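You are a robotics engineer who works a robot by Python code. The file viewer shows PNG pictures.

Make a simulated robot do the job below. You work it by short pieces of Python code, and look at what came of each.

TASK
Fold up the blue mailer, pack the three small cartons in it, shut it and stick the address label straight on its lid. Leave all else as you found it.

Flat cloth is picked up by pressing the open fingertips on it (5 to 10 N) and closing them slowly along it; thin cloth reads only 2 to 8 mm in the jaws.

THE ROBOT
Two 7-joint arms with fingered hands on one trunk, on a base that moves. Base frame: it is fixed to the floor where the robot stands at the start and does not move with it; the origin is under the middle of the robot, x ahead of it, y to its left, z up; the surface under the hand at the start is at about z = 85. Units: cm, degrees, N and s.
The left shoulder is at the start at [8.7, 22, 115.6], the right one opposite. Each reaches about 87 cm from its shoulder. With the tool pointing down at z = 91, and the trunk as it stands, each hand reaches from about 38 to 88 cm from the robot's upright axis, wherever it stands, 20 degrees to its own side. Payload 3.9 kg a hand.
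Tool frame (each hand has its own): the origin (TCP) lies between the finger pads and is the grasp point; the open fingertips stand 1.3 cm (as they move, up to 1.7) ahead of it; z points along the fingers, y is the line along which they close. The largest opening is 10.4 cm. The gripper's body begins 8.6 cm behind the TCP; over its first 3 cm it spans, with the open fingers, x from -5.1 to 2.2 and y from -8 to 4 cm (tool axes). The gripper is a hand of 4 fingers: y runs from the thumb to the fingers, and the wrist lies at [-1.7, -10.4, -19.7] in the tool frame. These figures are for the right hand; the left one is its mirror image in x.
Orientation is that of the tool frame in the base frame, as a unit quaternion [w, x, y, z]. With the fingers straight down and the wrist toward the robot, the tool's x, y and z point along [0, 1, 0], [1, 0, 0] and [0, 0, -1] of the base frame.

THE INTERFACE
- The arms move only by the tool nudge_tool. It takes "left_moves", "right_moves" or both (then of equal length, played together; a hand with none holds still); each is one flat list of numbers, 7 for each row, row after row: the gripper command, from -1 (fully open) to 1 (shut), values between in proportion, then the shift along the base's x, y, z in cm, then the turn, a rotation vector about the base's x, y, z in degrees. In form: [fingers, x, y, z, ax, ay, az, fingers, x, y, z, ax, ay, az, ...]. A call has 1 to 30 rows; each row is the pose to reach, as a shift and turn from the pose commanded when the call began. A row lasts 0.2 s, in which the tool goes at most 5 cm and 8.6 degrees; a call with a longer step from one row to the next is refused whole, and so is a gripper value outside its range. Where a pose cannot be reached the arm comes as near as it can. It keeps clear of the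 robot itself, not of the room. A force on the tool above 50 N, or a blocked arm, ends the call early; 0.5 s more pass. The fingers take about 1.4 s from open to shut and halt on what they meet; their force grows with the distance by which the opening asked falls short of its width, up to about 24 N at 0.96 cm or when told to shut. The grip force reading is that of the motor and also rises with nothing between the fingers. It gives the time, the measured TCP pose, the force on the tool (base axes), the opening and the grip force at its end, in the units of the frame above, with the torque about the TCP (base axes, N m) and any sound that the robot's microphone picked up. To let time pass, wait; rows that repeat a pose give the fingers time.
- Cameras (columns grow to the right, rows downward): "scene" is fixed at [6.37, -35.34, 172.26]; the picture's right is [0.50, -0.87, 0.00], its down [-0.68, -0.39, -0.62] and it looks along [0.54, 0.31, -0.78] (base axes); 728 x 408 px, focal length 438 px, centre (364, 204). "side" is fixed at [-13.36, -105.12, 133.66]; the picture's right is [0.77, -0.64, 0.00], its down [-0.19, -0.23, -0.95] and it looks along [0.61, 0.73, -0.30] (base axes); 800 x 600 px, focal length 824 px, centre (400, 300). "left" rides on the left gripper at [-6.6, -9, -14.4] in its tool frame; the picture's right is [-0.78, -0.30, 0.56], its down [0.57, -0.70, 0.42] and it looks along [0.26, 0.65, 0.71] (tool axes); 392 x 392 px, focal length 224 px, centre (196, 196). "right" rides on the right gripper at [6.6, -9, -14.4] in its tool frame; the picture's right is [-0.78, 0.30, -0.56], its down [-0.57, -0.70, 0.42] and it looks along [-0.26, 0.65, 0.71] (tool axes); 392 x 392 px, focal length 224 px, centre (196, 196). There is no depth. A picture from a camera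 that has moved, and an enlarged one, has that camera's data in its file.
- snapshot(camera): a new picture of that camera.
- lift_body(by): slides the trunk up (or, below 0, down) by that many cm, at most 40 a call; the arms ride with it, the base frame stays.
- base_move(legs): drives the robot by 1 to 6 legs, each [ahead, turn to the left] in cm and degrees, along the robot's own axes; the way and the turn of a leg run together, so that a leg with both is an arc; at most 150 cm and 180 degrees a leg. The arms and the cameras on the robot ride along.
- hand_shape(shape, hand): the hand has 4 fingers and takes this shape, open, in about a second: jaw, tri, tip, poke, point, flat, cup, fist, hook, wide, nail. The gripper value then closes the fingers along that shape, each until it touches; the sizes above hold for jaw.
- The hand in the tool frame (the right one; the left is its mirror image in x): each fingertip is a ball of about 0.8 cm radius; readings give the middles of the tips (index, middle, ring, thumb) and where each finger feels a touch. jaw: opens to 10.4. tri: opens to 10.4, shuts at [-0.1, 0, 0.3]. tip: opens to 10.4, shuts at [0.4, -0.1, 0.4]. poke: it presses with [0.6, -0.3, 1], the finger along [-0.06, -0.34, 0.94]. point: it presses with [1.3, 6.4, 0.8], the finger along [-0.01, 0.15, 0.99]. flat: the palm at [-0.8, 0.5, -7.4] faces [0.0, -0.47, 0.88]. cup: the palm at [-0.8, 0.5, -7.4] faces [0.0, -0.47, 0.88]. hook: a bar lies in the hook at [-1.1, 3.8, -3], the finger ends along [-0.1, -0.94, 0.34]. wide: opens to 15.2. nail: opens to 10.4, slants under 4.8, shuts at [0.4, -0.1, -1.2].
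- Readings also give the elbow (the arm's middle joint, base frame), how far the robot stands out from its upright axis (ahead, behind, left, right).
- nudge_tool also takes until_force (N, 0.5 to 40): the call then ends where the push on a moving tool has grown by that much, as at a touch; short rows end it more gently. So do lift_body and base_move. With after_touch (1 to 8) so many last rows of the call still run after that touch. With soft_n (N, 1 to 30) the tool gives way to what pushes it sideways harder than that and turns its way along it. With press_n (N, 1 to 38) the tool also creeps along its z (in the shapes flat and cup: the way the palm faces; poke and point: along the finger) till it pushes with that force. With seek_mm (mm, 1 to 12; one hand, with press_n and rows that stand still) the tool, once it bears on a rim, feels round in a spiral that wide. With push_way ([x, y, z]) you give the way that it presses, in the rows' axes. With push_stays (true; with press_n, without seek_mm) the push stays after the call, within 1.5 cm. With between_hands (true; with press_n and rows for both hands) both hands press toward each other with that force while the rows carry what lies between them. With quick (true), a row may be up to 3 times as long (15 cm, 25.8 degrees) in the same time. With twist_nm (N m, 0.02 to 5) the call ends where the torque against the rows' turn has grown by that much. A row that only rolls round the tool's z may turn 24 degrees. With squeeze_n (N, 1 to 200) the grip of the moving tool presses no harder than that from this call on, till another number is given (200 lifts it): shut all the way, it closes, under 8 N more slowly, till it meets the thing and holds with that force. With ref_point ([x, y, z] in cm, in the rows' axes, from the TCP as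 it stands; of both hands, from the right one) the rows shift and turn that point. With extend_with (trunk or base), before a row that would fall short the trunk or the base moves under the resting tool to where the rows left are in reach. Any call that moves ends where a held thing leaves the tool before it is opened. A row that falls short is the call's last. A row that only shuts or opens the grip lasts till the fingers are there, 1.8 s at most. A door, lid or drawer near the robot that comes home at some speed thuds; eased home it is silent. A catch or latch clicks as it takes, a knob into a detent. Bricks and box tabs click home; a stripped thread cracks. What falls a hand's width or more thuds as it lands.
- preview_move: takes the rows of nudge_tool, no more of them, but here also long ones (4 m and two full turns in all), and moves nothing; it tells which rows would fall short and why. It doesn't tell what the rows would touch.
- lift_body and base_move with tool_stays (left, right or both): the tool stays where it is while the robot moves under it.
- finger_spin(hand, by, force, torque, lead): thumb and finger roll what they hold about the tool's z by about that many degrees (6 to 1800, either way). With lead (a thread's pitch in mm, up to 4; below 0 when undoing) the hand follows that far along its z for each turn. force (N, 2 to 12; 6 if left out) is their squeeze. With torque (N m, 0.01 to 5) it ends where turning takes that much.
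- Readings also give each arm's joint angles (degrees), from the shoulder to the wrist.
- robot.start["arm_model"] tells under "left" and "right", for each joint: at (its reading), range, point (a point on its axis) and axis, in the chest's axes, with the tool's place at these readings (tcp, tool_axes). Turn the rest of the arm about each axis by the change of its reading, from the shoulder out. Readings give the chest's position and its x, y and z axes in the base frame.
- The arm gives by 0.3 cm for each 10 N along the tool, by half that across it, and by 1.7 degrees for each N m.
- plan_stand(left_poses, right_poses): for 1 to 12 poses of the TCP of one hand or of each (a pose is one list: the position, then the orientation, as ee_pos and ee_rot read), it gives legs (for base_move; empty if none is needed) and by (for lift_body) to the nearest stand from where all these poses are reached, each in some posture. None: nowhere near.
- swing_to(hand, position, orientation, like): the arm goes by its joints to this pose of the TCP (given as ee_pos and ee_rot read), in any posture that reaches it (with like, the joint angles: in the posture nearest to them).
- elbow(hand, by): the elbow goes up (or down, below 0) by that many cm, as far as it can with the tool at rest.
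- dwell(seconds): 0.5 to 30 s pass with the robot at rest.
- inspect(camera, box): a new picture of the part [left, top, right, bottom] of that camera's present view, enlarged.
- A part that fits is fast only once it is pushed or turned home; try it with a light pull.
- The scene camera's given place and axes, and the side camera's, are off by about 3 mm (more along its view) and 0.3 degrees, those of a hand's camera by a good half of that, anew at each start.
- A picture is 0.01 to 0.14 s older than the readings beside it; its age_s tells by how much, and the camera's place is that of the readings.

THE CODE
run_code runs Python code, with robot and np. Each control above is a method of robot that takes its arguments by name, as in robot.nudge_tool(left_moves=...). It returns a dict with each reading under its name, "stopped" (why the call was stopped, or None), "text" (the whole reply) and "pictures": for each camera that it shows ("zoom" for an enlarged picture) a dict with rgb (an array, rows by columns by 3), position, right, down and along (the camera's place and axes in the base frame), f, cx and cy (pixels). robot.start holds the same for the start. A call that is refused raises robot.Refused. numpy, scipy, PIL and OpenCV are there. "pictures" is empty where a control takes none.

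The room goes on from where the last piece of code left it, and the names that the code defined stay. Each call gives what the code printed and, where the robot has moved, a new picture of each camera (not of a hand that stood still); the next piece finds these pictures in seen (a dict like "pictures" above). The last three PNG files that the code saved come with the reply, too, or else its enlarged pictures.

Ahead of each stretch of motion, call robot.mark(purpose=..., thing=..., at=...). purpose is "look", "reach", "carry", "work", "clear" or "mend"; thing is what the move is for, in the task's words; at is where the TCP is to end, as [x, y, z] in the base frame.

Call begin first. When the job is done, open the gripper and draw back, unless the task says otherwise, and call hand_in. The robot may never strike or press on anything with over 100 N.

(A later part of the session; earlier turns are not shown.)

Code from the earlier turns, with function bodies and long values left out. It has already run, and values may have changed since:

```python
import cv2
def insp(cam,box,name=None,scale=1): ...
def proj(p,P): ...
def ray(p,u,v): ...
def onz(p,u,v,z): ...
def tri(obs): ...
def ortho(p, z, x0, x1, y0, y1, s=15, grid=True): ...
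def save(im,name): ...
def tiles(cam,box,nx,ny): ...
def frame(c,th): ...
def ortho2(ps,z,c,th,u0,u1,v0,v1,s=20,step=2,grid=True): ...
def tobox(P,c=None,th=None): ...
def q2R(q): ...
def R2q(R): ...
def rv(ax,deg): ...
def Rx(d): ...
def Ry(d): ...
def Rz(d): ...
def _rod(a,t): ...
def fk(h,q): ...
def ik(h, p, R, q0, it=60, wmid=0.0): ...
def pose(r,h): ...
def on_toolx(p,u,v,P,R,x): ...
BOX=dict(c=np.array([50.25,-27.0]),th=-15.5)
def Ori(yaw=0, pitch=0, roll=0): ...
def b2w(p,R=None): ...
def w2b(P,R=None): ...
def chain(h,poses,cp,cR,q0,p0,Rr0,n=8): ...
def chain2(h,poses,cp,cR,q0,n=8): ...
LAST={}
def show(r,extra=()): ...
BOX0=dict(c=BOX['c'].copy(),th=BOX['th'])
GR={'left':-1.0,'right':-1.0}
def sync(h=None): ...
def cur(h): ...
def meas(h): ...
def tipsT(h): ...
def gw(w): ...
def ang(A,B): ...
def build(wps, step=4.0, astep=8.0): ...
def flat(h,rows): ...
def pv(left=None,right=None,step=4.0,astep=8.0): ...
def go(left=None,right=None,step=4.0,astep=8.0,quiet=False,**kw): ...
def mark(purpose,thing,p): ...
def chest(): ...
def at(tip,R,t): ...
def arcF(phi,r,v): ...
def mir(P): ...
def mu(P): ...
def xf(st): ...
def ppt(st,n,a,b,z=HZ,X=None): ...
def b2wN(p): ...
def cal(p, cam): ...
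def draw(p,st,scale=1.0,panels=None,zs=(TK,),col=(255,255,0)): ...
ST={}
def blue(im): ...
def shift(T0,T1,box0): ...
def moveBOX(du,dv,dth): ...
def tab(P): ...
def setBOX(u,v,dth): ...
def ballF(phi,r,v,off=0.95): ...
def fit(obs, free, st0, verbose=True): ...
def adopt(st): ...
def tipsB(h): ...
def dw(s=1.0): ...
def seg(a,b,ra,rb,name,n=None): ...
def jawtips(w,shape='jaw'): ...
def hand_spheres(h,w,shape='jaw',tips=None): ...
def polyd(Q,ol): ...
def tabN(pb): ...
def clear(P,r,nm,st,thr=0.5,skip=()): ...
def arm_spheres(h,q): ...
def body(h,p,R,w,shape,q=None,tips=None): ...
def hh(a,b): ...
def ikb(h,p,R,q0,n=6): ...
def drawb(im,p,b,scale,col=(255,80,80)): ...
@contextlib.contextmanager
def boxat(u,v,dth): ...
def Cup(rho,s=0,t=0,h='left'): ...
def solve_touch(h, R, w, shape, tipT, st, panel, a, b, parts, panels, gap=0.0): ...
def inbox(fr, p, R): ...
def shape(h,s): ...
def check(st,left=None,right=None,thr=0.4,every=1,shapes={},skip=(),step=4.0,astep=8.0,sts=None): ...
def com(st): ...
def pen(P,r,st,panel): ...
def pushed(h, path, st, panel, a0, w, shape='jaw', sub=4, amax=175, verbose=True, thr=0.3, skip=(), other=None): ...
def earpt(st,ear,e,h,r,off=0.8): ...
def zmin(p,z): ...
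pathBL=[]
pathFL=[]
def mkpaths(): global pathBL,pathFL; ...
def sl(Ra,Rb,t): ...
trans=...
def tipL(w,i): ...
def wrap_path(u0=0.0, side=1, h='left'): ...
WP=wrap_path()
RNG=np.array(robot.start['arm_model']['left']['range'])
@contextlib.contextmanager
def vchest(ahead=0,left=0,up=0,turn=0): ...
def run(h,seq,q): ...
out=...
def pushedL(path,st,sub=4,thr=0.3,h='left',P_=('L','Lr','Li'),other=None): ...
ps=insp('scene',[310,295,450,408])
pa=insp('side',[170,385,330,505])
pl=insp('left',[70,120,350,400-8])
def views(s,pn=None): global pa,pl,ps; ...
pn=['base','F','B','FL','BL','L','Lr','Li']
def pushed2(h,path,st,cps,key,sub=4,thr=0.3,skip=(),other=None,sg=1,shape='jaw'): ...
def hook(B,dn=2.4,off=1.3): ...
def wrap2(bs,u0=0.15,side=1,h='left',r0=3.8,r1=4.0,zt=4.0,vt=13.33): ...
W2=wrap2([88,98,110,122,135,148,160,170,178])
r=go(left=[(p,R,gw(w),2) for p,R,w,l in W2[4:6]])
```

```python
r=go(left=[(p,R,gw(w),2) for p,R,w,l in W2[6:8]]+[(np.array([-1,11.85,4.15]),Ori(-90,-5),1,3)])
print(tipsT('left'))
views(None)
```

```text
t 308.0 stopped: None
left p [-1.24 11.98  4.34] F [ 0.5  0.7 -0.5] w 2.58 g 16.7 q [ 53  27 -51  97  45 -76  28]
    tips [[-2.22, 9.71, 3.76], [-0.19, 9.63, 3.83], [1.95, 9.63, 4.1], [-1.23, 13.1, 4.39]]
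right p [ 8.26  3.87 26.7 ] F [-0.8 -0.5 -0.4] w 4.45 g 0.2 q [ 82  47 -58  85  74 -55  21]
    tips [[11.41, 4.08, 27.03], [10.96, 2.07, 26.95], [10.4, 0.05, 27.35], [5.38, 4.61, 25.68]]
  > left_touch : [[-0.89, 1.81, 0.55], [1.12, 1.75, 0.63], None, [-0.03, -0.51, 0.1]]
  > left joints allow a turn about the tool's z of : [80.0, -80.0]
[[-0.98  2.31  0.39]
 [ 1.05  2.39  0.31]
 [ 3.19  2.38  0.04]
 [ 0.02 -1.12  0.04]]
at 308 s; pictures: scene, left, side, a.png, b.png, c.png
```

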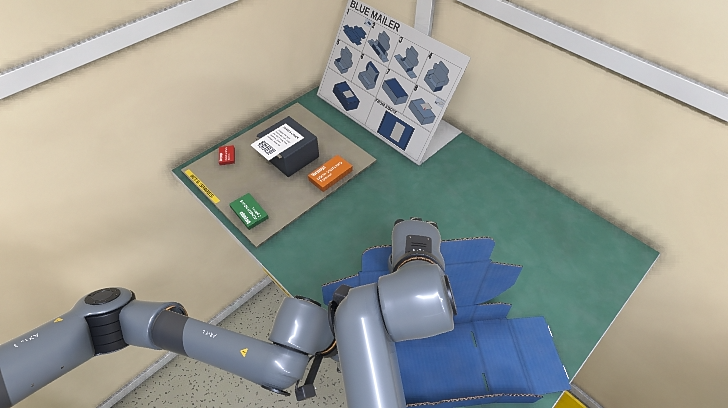

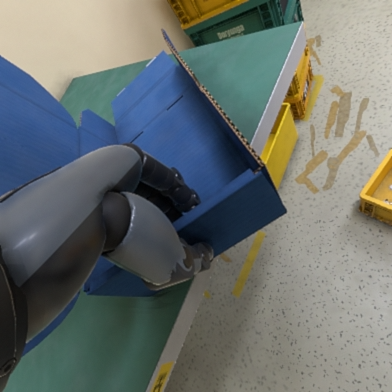

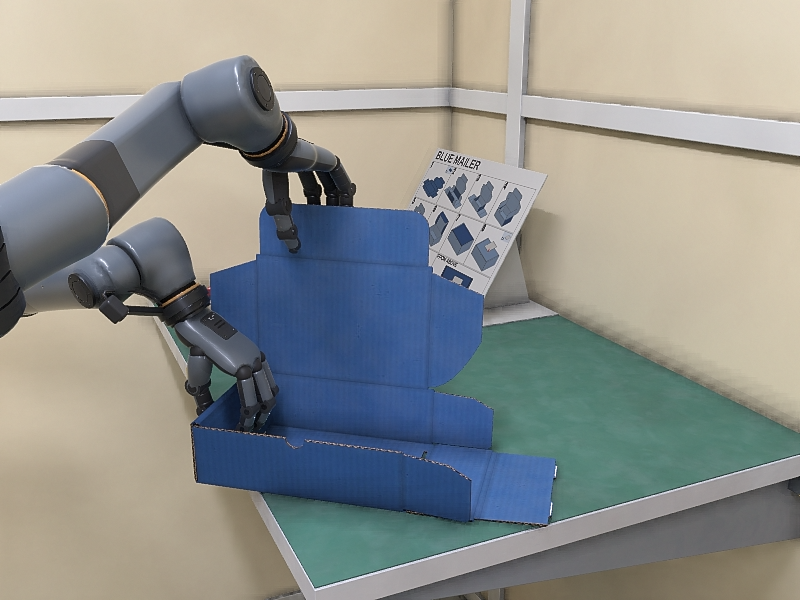

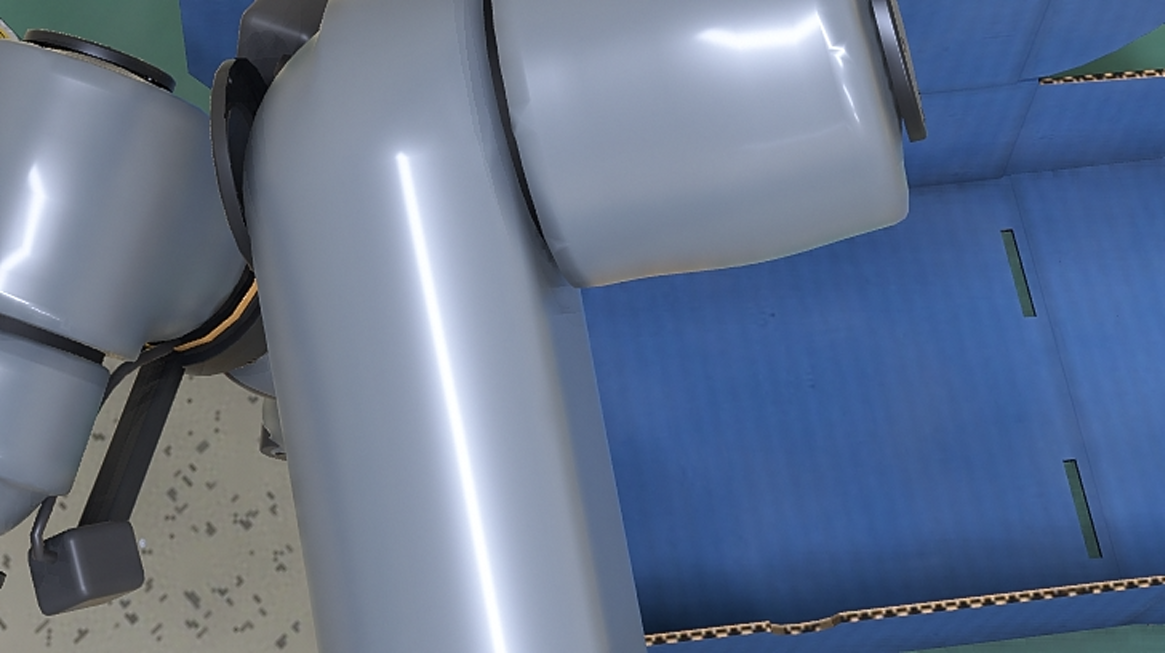

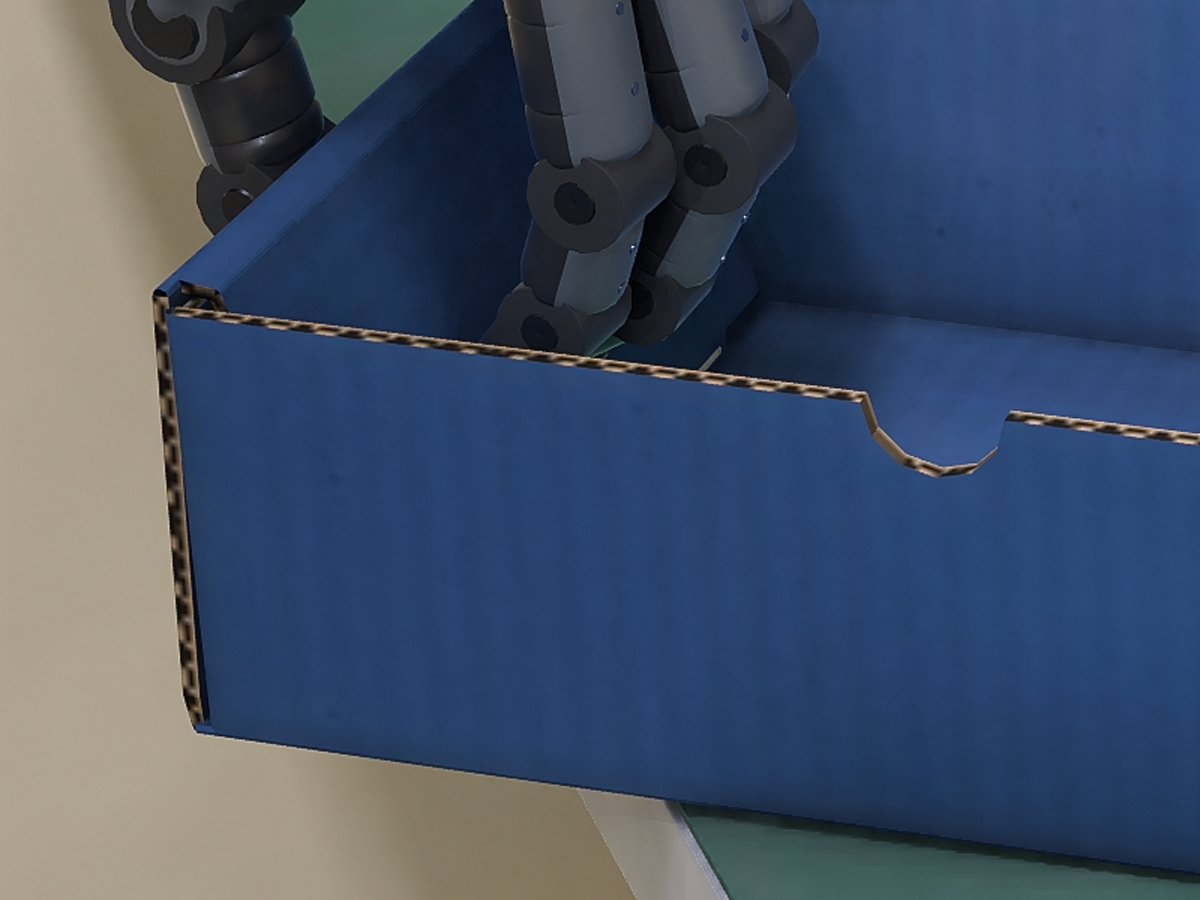

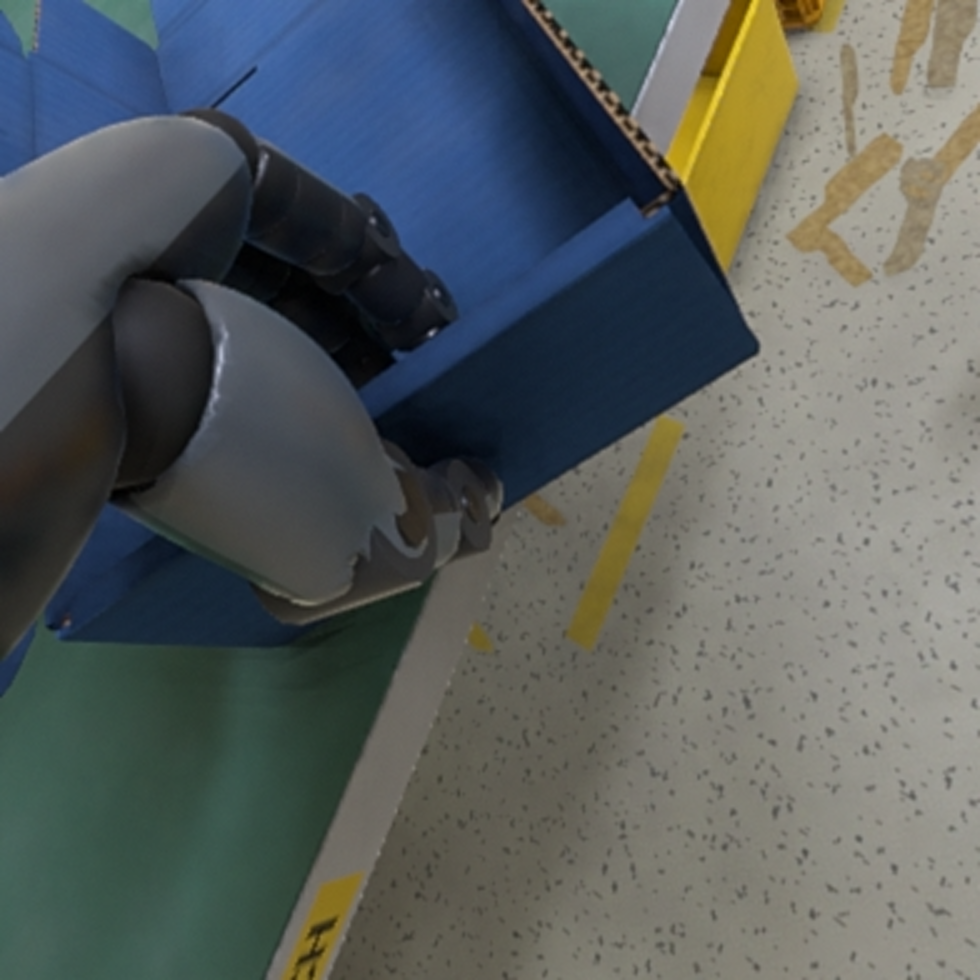

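```python
pa1=insp('side',[245,408,293,444]);save(pa1['rgb'],'a.png')
pa2=insp('side',[184,412,216,436]);save(pa2['rgb'],'b.png')
obs=[(pa,1.5,758,297,'Li',7.4,27.55,0.0),(ps,1.6,770,625,'F',-15.3,1.1,0.15),(ps,1.6,1018,273,'base',4.2,-11.72,0.3),(ps,1.6,1082,508,'base',-4.2,-11.72,0.3),(ps,1.6,1040,80,'B',15.35,-12.08,0.2),
(pa,1.5,170,311,'F',-15.3,12.08,0.1),(pa,1.5,160,296,'L',-8.1,19.75,0.15),(pa,1.5,864,396,'F',-15.3,1.1,0.15),(pa,1.5,196,732,'base',-7.95,12.35,0.0),(pa,1.5,219,296,'Li',-7.7,20.42,0.15),
(pl,2.5,668,208,'L',-8.1,19.75,0),(pl,2.5,758,350,'L',-7.95,12.35,0),(pl,2.5,60,638,'L',8.1,19.75,0)]
s0=dict(ST);s0.update(L=90,Lr=90,Li=72,FL=92,BL=91,F=85,B=87)
st=fit(obs,['du','dv','dth','dz','rx','L','Lr','Li','F','B'],s0)
save(draw(pa,st,1.5,pn),'c.png')
print('tab',ppt(st,'Li',4,27.85,0.15),ppt(st,'base',4,10,0.3))
```

```text
{'du': -0.18, 'dv': 0.22, 'dth': -0.29, 'dz': 0.02, 'rx': 0.8, 'L': 91.08, 'Lr': 112.06, 'Li': 51.07, 'F': 86.04, 'B': 85.9} res [0.04 0.08 0.05 0.05 0.03 0.04 0.22 0.02 0.08 0.11 0.25 0.45 0.19]
tab [3.86632942 9.76781166 0.29130248] [ 3.86847417 10.19332955  0.46138588]
at 308 s; pictures: a.png, b.png, c.png
```

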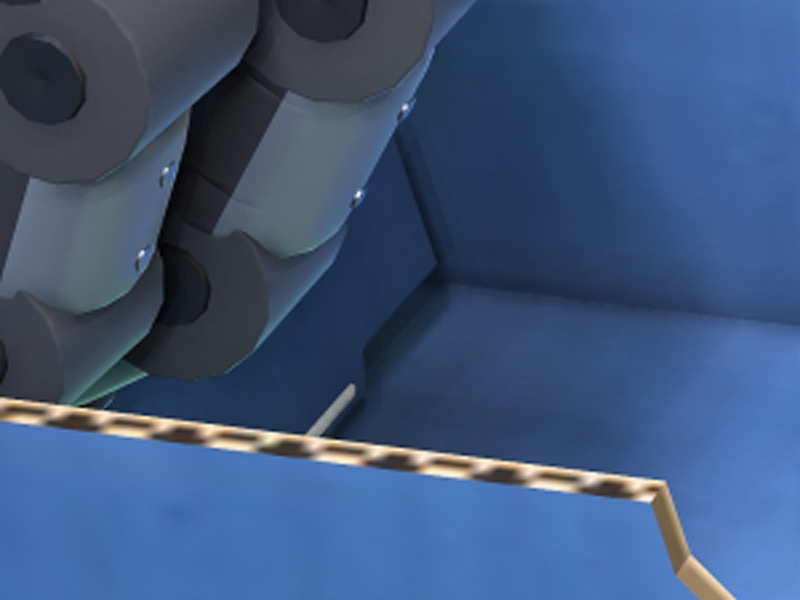

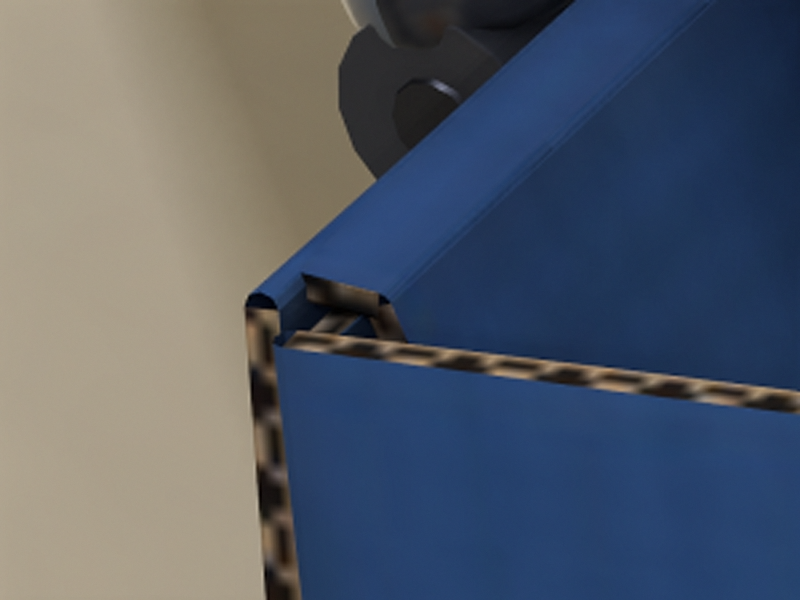

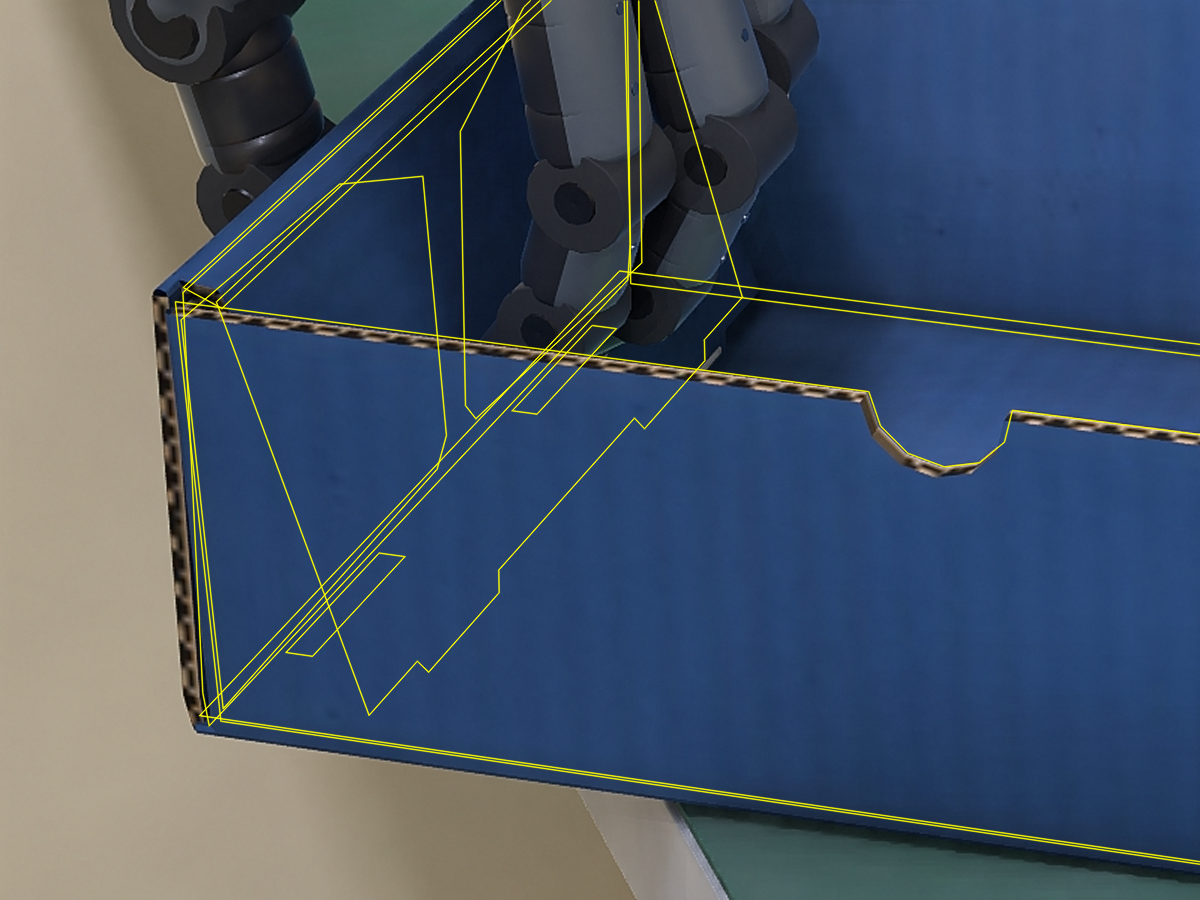

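```python
def about(h,pt,dR,shift=(0,0,0)):
    p,R=cur(h);pt=np.array(pt,float);return pt+dR@(p-pt)+np.array(shift),dR@R
pt=np.array([-1.0,12.9,4.2])
wp=[]
for a in(3,6,9):
    p_,R_=about('left',pt,Rx(-a),(0,0,-0.3*a/9));wp.append((p_,R_,1,2))
print(np.round(wp[-1][1]-Ori(-90,4),2))
r=go(left=wp)
print(tipsT('left'))
pa=insp('side',[170,385,330,505]);save(cv2.resize(pa['rgb'],None,fx=1.5,fy=1.5,interpolation=cv2.INTER_CUBIC),'b.png')
```

```text
[[ 0.  0. -0.]
 [ 0. -0.  0.]
 [-0.  0. -0.]]
t 309.6 stopped: None
left p [-1.27 12.12  4.28] F [-0.4  1.2 -0.3] w 1.86 g 23.7 q [ 48  30 -50 102  38 -68  30]
    tips [[-2.09, 10.4, 4.06], [-0.16, 10.21, 4.14], [1.84, 10.22, 4.48], [-1.27, 12.65, 4.28]]
right p [ 8.3   4.11 26.71] F [-0.5  0.3  0.2] w 4.45 g 0.1 q [ 82  47 -58  85  74 -55  21]
    tips [[11.45, 4.32, 27.04], [11.0, 2.31, 26.96], [10.44, 0.29, 27.36], [5.43, 4.85, 25.69]]
  > left_touch : [[-0.75, 1.29, 0.39], [1.05, 1.32, 0.27], [3.1, 1.31, -0.1], [-0.06, 0.0, 0.03]]
  > left joints allow a turn about the tool's z of : [100.0, -90.0]
[[-0.82  1.7   0.34]
 [ 1.11  1.9   0.27]
 [ 3.11  1.91 -0.08]
 [ 0.   -0.53 -0.04]]
at 310 s; pictures: scene, left, side, b.png
```

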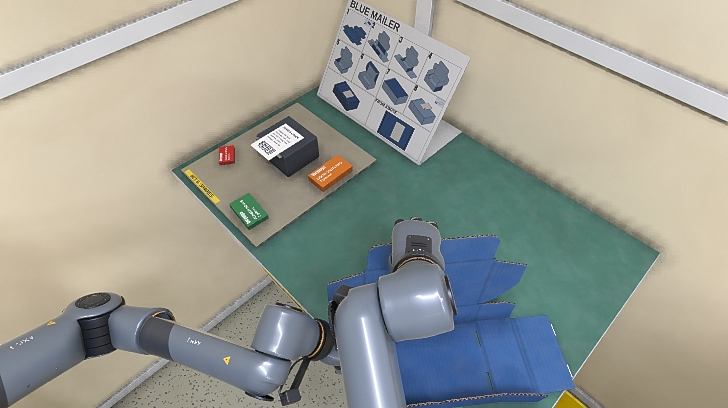

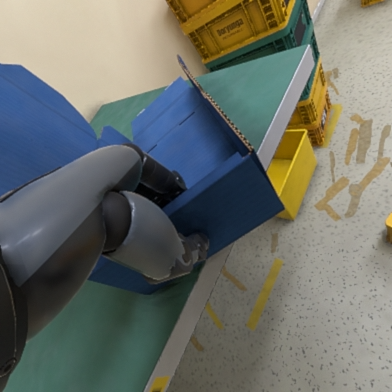

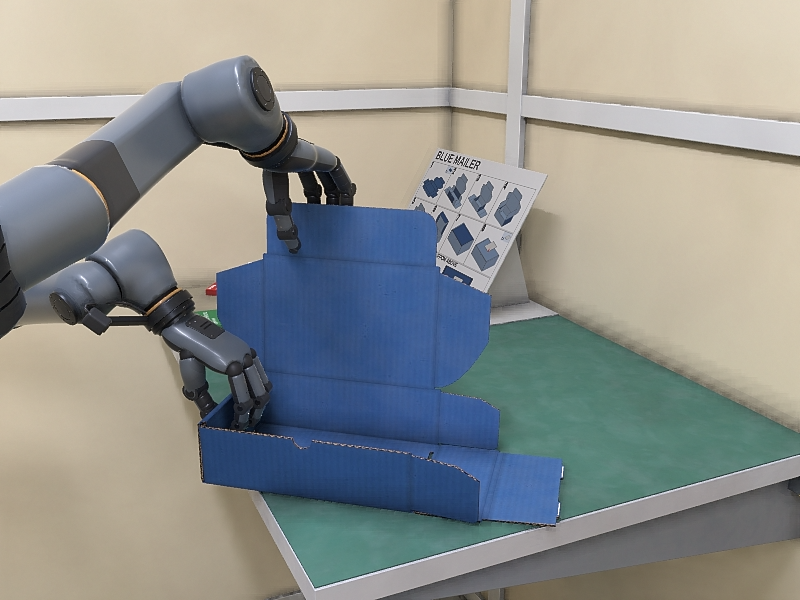

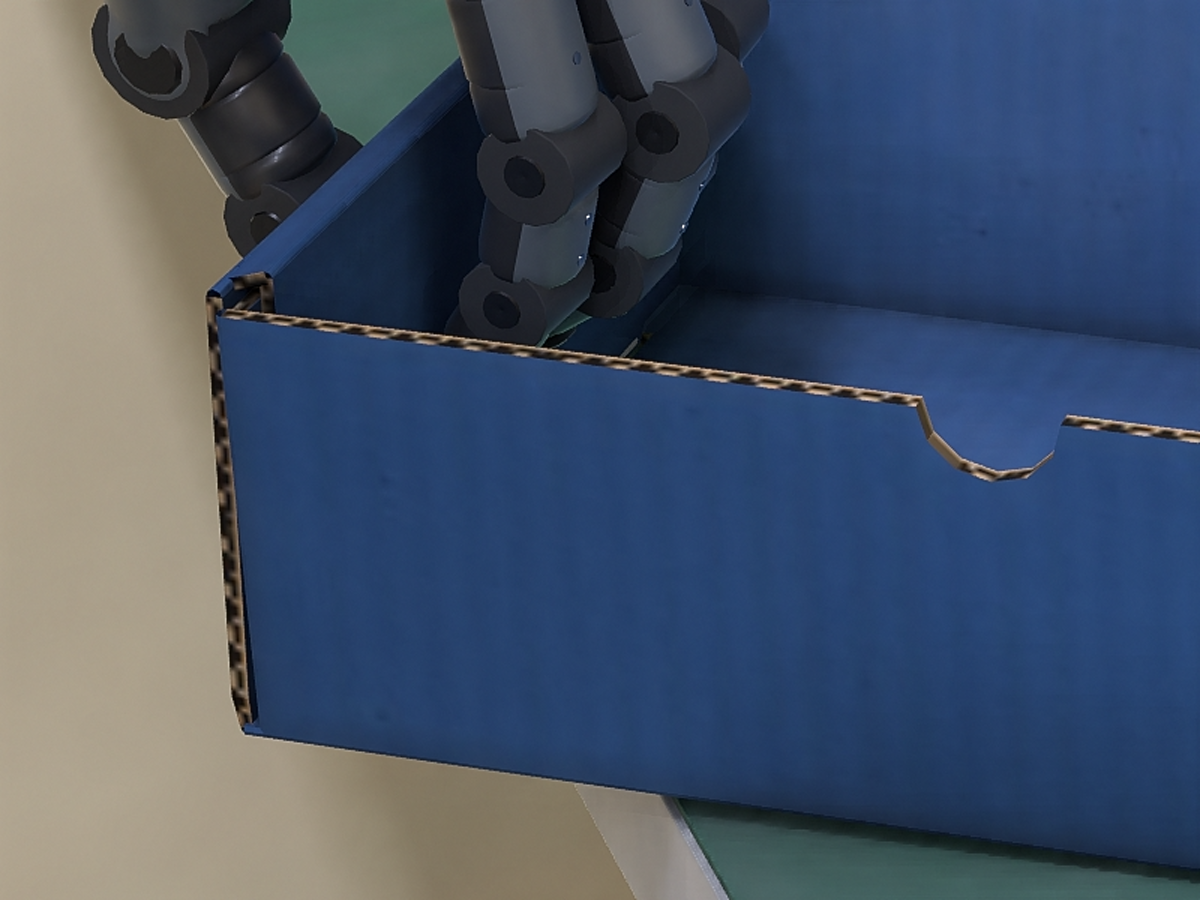

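```python
pt=np.array([-1.0,11.4,4.1])
wp=[]
for a in(3,6,9):
    p_,R_=about('left',pt,Rx(a),(0,0,-0.25*a/9));wp.append((p_,R_,1,2))
mark('work','blue mailer left inner wall (press the tabs home)',wp[-1][0])
r=go(left=wp)
print(r['text'][-900:])
pa=insp('side',[170,385,330,505]);save(cv2.resize(pa['rgb'],None,fx=1.5,fy=1.5,interpolation=cv2.INTER_CUBIC),'b.png')
pa1=insp('side',[235,408,283,444]);save(pa1['rgb'],'a.png')
```

```text
t 311.4 stopped: None
left p [-1.24 12.07  4.06] F [ 0.7 -1.4  0.1] w 1.38 g 24.3 q [ 53  27 -51  96  45 -76  28]
    tips [[-2.04, 10.54, 3.63], [-0.17, 10.44, 3.73], [1.78, 10.36, 4.01], [-1.29, 12.59, 4.04]]
right p [ 8.29  4.11 26.71] F [1.5 0.8 0.1] w 4.45 g 0.0 q [ 82  47 -58  85  74 -55  21]
    tips [[11.44, 4.32, 27.04], [10.99, 2.31, 26.96], [10.43, 0.29, 27.36], [5.41, 4.85, 25.69]]
  > left_touch : [[-0.81, 1.07, 0.43], [1.15, 1.12, 0.3], [3.11, 1.05, 0.01], [0.06, 0.11, -0.04]]
  > left joints allow a turn about the tool's z of : [80.0, -80.0]
, 1.07, 0.43], [1.15, 1.12, 0.3], [3.11, 1.05, 0.01], [0.06, 0.11, -0.04]]
left_joint angles: [53.1, 26.9, -50.6, 96.5, 44.6, -75.6, 28.1]
left_elbow: [11.09, 17.16, 101.56]
right_ee_pos: [40.89, -22.82, 111.71]
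right_ee_rot: [0.068, 0.554, 0.823, 0.1]
right_contact_force: [0.7, 1.5, 0.1]
right_ft_torque: [-0.02, 0.01, -0.01]
right_width: 4.45
right_grip_force: 0.0
right_shape: jaw
right_fingertips: [[0.99, 2.99, 0.4], [-1.07, 3.03, 0.49], [-3.16, 3.09, 0.1], [0.0, -3.13, 0.28]]
right_joint angles: [82.5, 47.0, -57.8, 85.4, 74.3, -55.4, 21.2]
right_elbow: [-2.93, -44.08, 118.22]
left joints allow a turn about the tool's z of: [80.0, -80.0]
trunk travel left (down, up): [-60.1, 33.9]
robot x, y, heading: [-28.22, -2.46, -15.3]
stands out: [78.7, 23.6, 36.4, 41.3]
chest position: [-28.19, -2.27, 114.69]
chest axes: [[0.9649, -0.2627, -0.0002], [0.2627, 0.9649, 0.0], [0.0002, -0.0001, 1.0]]
at 311 s; pictures: scene, left, side, b.png, a.png
```

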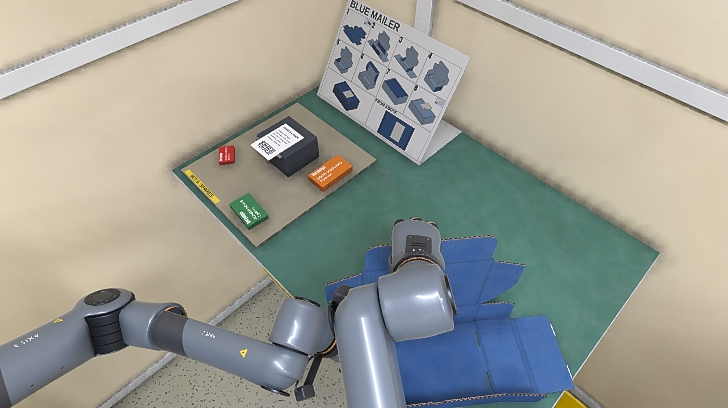

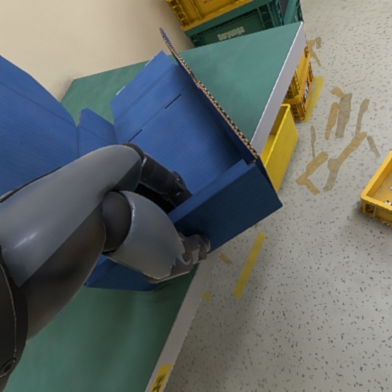

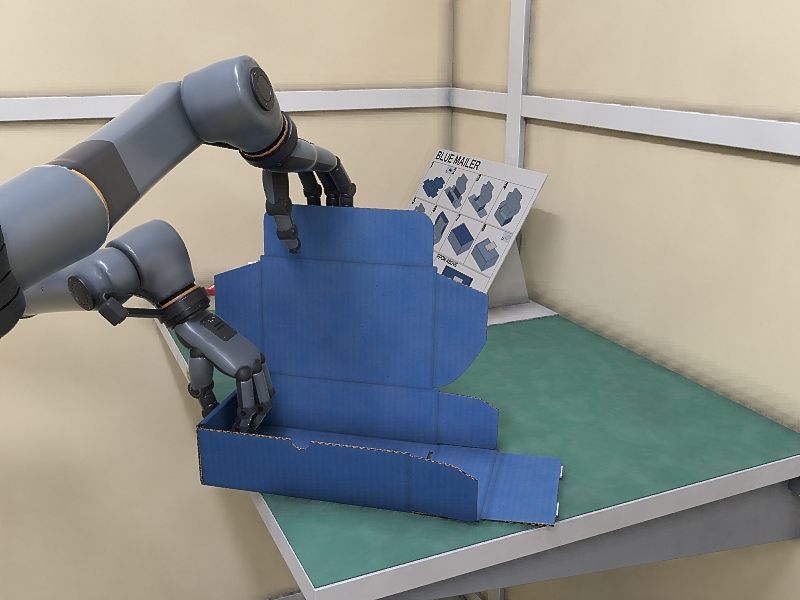

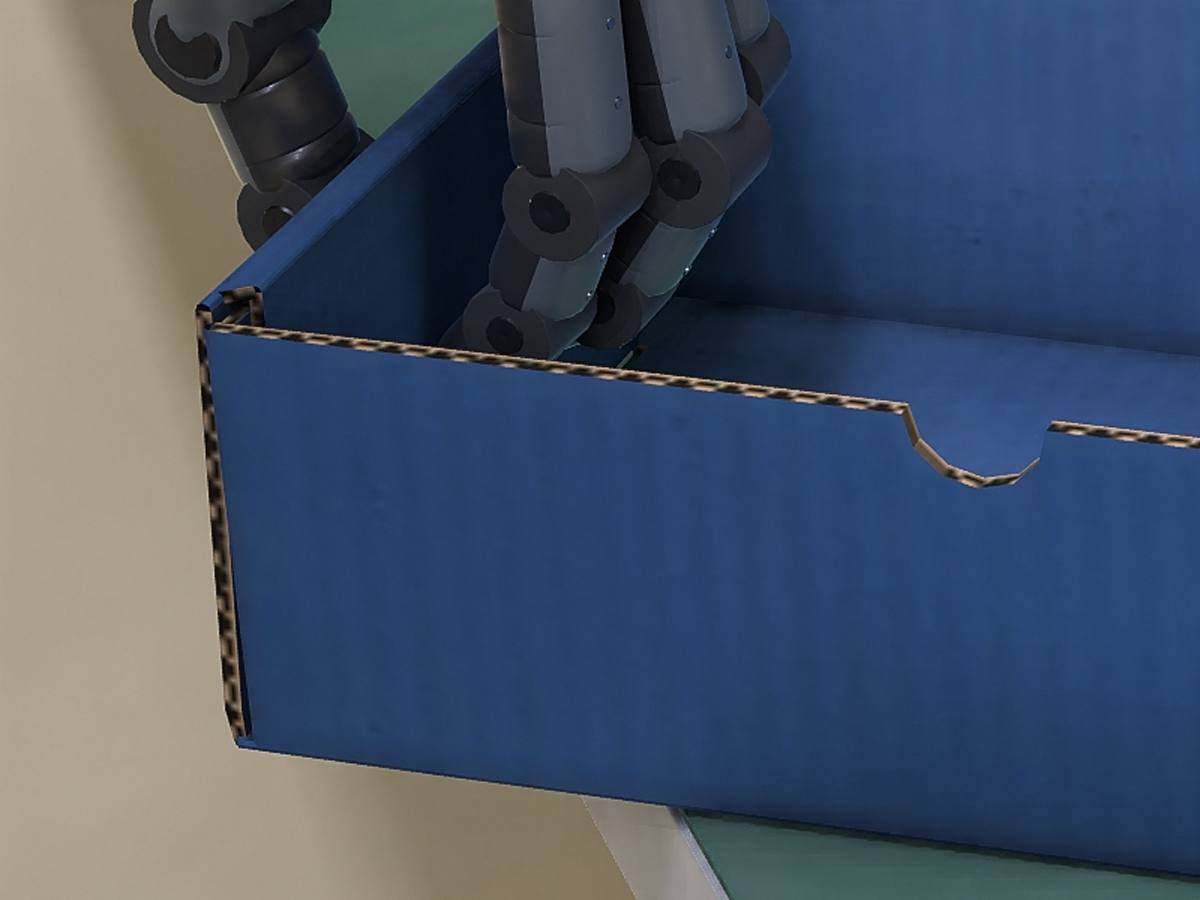

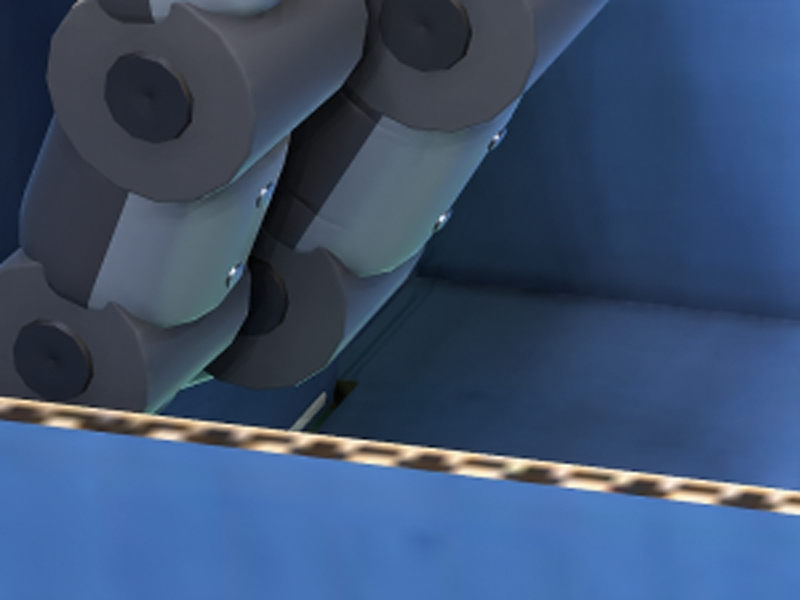

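```python
moveBOX(-0.15,-0.6,-0.3);ST.update(L=90,Lr=78,Li=102,FL=90,BL=90,F=86,B=86)
print(np.round(tab(b2w([0,0,0])),2),BOX['th']-BOX0['th'],np.round(tab(chest()[0]),1),np.round(meas('left')[0],2))
c0=tab(b2w([0,0,0]))[:2];th0=BOX['th']-BOX0['th'];gp,gR=cur('left')
def carry(c0,th0,c1,th1,gp,gR,n=8):
    out=[]
    for t in np.linspace(0,1,n+1)[1:]:
        c=np.array(c0)+(np.array(c1)-c0)*t
        with boxat(c[0],c[1],th0+(th1-th0)*t): W=b2w(gp,gR)
        out.append(w2b(*W))
    return out
for c1,th1 in[((-12,0),0),((-13,3),-10),((-14,3),-20),((-13,8),-10)]:
    o=run('left',carry(c0,th0,c1,th1,gp,gR),np.array(LAST['left_joint angles']));print(c1,th1,np.round(o[-1],1))
```

```text
[-11.77  -8.12   0.  ] 51.74660445389374 [-82.3   2.8  29.7] [-1.16 12.66  4.06]
@contextlib.contextmanager
(-12, 0) 0 [ 70.7  26.2 -43.9  47.   89.8 -82.2 -63.2   0. ]
(-13, 3) -10 [ 75.9  22.8 -43.4  32.2  91.4 -88.3 -80.7   0.9]
(-14, 3) -20 [ 77.1  21.7 -44.4  30.9  91.5 -92.5 -89.1   3. ]
(-13, 8) -10 [ 74.2  27.2 -42.1  33.1  91.6 -90.5 -84.1   0.9]
at 311 s; pictures: none, as the robot has not moved
```

```python
M_=np.diag([1,-1,1.]);MX=np.diag([-1,1,1.])
def mir(p,R): return M_@np.array(p,float),M_@R@MX
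seqL=[(np.array([12.8,19.3,6]),pathBL[0][1])]+pathBL+[(np.array(t[0],float),t[1]) for t in trans]+pathFL[1:]+[(np.array(t[0],float),t[1]) for t in out]+[(p,R) for p,R,w,l in WP[3:14]]+[(p,R) for p,R,w,l in W2]
seqR=[mir(p,R) for p,R in seqL]
for v0,th in[(2,-52),(8,-52),(14,-52),(8,-40),(14,-40)]:
    with boxat(-12.2,v0,th):
        q,_,_=ikb('right',*seqR[0],np.array(LAST['right_joint angles']))
        o=run('right',seqR,q)
        qh,eh,_=ikb('left',np.array([-8,2.7,1.5]),Ori(0,0),np.array([20,40,-40,100,0,-50,20.]))
    mar=np.minimum(o[:,:7]-RNG[:,0],RNG[:,1]-o[:,:7]).min(0)
    print((v0,th),'left hold',np.round(qh).astype(int),round(eh,2),'margins',np.round(mar).astype(int),'maxerr',round(o[:,7].max(),1),'max step',np.round(np.abs(np.diff(o[:,:7],axis=0)).max(0)).astype(int))
    print('   j5',np.round(o[::2,4]).astype(int));print('   j6',np.round(o[::2,5]).astype(int));print('   j4',np.round(o[::2,3]).astype(int))
```

```text
(2, -52) left hold [ 51  34 -42  83  64 -64  -9] 0.0 margins [ 35  28 100   9  50  40 117] maxerr 0.0 max step [17 11 10 11 34 17 18]
   j5 [114 105  80  33  25  16 -14 -30 -12  14  29  27  22  20  19  20  21  20  19  19  22  28  38  49  58]
   j6 [-54 -48 -29 -30 -32 -32 -28 -29 -29 -21 -14  -9   7  19  21  14   4  -2  -4  -4 -20 -34 -49 -64 -75]
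   j4 [ 91  99 113 113 114 129 135 125 126 119 112 120 131 124 115 126 129 125 120 115 116 116 115 110 103]
(8, -52) left hold [ 49  42 -40  84  70 -64 -15] 0.0 margins [ 37  25  94  14  52  40 121] maxerr 0.0 max step [16 18  8 10 30 17 21]
   j5 [112 101  61  20  11   0 -31 -45 -25   0  14  11   3   0   0   0   0   0   0   0   6  17  31  45  56]
   j6 [-44 -37 -22 -31 -31 -31 -28 -32 -31 -24 -17 -14  -1  12  15   7  -2  -7  -7  -7 -23 -36 -50 -64 -75]
   j4 [ 97 104 114 110 110 125 128 117 120 115 107 117 130 124 114 125 127 121 116 110 112 113 112 106  99]
(14, -52) left hold [ 47  48 -38  83  77 -63 -22] 0.0 margins [ 40  25  90  16  54  40 127] maxerr 0.0 max step [15 17  8 11 29 19 22]
   j5 [110  96  42   7  -4 -16 -47 -54 -36 -11   2  -2 -13 -17 -17 -17 -16 -16 -16 -16  -6   8  25  42  53]
   j6 [-33 -24 -23 -30 -30 -32 -32 -39 -35 -27 -19 -18  -7   7  12   2  -6 -10 -10  -8 -25 -39 -52 -65 -75]
   j4 [101 106 112 104 104 119 119 108 112 109 101 112 128 122 111 122 124 117 111 104 106 108 107 101  92]
(8, -40) left hold [ 42  40 -37  93  55 -66   3] 0.0 margins [47 35 95  8 50 33 90] maxerr 0.0 max step [24 11 25 16 24 13 26]
   j5 [113 107  93  57  46  39  13  -4  16  47  76  99 113 112 108 104  95  87  83  82  59  50  47  48  54]
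   j6 [-69 -63 -45 -30 -30 -31 -31 -31 -29 -20 -10  -8 -29 -45 -49 -44 -38 -32 -30 -29 -36 -47 -61 -74 -82]
   j4 [ 67  80  99 105 107 124 136 128 125 116 107 115 124 117 109 120 123 120 116 111 110 109 106  99  92]
(14, -40) left hold [ 40  47 -35  93  63 -64  -3] 0.0 margins [ 49  28  93  14  52  37 111] maxerr 0.0 max step [11 12  8 14 28 22 19]
   j5 [112 105  86  43  33  24  -2 -17   3  31  52  52  51  47  44  49  51  49  48  48  43  41  43  49  54]
   j6 [-61 -55 -36 -29 -30 -32 -32 -31 -30 -22 -13  -9   8  22  24  16   4  -3  -5  -4 -25 -39 -54 -68 -78]
   j4 [ 73  84 100 102 103 121 130 121 119 112 103 112 126 121 111 122 124 118 113 108 107 106 102  96  87]
at 311 s; pictures: none, as the robot has not moved
```

```python
FR2=(-12.2,10,-52);FR1=(-12.5,3,0)
p,R=cur('right')
un=[(p+[0.9,0,1.6],R,None,1),(p+[0.9,0,4.8],R,None,1)]
pw,Rw_=inbox(FR2,*mir([3,36,17],Ori(-100,38)));print(np.round(tabN(pw[None]),1))
Rw=[(p+[-4,-1,5.2],sl(R,Rw_,.1),gw(3),2),((p+pw)/2+[0,0,5],sl(R,Rw_,.5),gw(1),5),(pw,Rw_,1,5)]
cw=carry(c0,th0,FR1[:2],FR1[2],gp+[0,0,0.2],gR,n=12)
Lw=[(a,b,1,1) for a,b in cw]
check(ST,right=un+Rw,thr=0.5);pv(left=Lw,right=Rw)
print(np.round(run('left',cw,np.array(LAST['left_joint angles']))[-1],1))
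```

```text
[[-38.7 -14.5  17. ]]
0.5 ('right', [8.6, 4.9, 27.8], {('middle3', 'T'): -0.2, ('index2', 'T'): 0.4, ('ring3', 'T'): -0.8, ('ring2', 'T'): -0.3, ('middle2', 'T'): 0.0, ('index3', 'T'): 0.2})
1.0 ('right', [9.0, 4.9, 28.6], {('middle3', 'T'): 0.2, ('ring3', 'T'): -0.5})
1.5 ('right', [9.0, 4.9, 30.2], {('middle3', 'T'): 0.5})
11.5 ('right', 'IK', np.float64(1.0))
end q {'right': [-37, 83, 16, 134, -31, 16, 101]}
Traceback (most recent call last):
  File "code118", line 9, in <module>
    check(ST,right=un+Rw,thr=0.5);pv(left=Lw,right=Rw)
                                  ~~^^^^^^^^^^^^^^^^^^
  File "code17", line 38, in pv
    rows=build(wps,step,astep);n=len(next(iter(rows.values())))
  File "code17", line 20, in build
    w=wps[h][i]
      ~~~~~~^^^
IndexError: list index out of range
at 311 s; pictures: none, as the robot has not moved
```

```python
def rows_of(h,wps,step=4.0,astep=8.0):
    return [(*w2b(P,Q),g,1) for P,Q,g in build({h:wps},step,astep)[h]]
def pair(Lw,Rw,dl=0,dr=0,step=4.0,astep=8.0):
    # same number of rows for both hands; dl/dr rows of delay at the start
    A=[(*cur('left'),GR['left'],1)]*dl+rows_of('left',Lw,step,astep);B=[(*cur('right'),GR['right'],1)]*dr+rows_of('right',Rw,step,astep)
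    n=max(len(A),len(B));return dict(left=A+[A[-1]]*(n-len(A)),right=B+[B[-1]]*(n-len(B)))
def fromtab(x,R=None):
    with boxat(0,0,0): W=b2w(x,R) if R is not None else b2w(x)
    return w2b(*W) if R is not None else w2b(W)
pw=fromtab([-24,-23,16]);Rw_=inbox(FR2,*mir([0,0,0],Ori(-100,34)))[1]
un=[(p+[1.1,0,1.0],R,None,1),(p+[1.2,0,4.8],R,None,1)]
Rw=un+[(p+[-3,-1.5,5.2],sl(R,Rw_,.1),gw(3),2),((p+pw)/2+[0,0,4],sl(R,Rw_,.5),gw(1),4),(pw,Rw_,1,5)]
check(ST,right=Rw,thr=0.3)
PR=pair(Lw,Rw,dl=3);pv(**PR)
print(np.round(run('left',cw,np.array(LAST['left_joint angles']))[-1],1))
```

```text
0.5 ('right', [8.7, 4.9, 27.5], {('middle3', 'T'): -0.1, ('ring3', 'T'): -0.7, ('middle2', 'T'): 0.2, ('ring2', 'T'): -0.4})
1.0 ('right', [9.2, 4.9, 28.0], {('ring3', 'T'): -0.2})
end q {'right': [8, 75, 0, 115, 113, -37, -34]}
15 rows: every row is in reach
[ 68.2  30.5 -42.9  51.4  90.6 -83.5 -63.5   0. ]
at 311 s; pictures: scene, side
```

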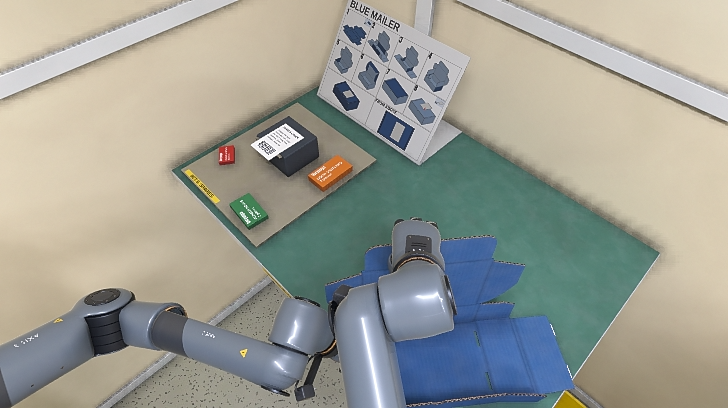

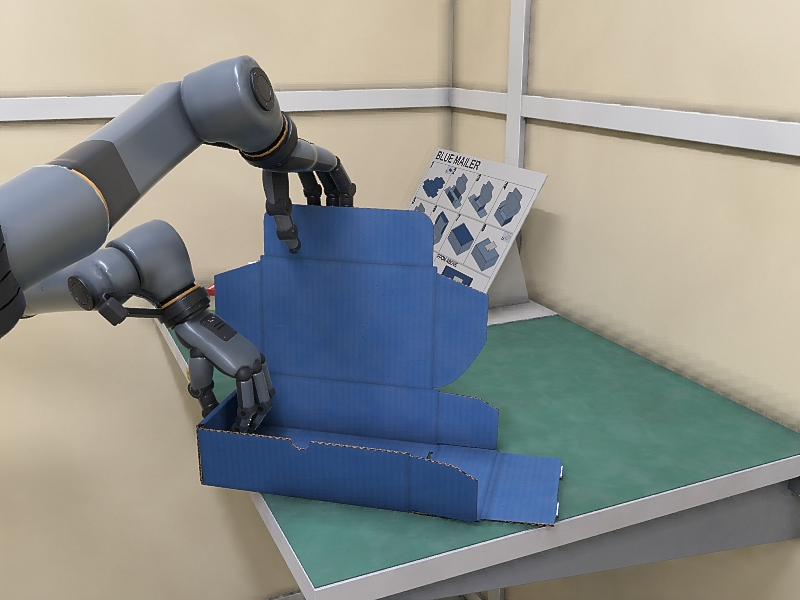

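```python
mark('carry','blue mailer (onto the table, to press the wall home)',cw[-1][0])
r=go(**PR,quiet=True)
setBOX(*FR1);show(r)
ps=insp('scene',[240,215,584,408]);save(draw(ps,ST,1.6),'a.png')
pa=insp('side',[130,190,600,542]);save(draw(pa,ST,1.5),'b.png')
```

```text
t 314.9 stopped: None
left p [-1.2  12.46  4.26] F [0.3 0.4 0.2] w 1.34 g 23.6 q [ 66  30 -40  54  88 -84 -63]
    tips [[-1.99, 10.93, 3.84], [-0.05, 10.89, 3.87], [1.85, 10.86, 4.26], [-1.29, 12.94, 4.24]]
right p [-11.28 -25.92  15.7 ] F [ 0.4 -0.5 -0.1] w 0.0 g 24.2 q [ 16  90 -14 113 135 -28 -48]
    tips [[-11.42, -25.03, 15.61], [-10.2, -26.25, 15.59], [-8.8, -27.64, 15.88], [-11.26, -26.01, 15.48]]
  > left_touch : [[-0.75, 1.23, 0.4], [1.18, 1.03, 0.28], [3.1, 0.9, -0.01], [-0.04, 0.08, -0.02]]
  > left joints allow a turn about the tool's z of : [10.0, -180.0]
  > right joints allow a turn about the tool's z of : [10.0, -170.0]
at 315 s; pictures: scene, right, left, side, a.png, b.png
```

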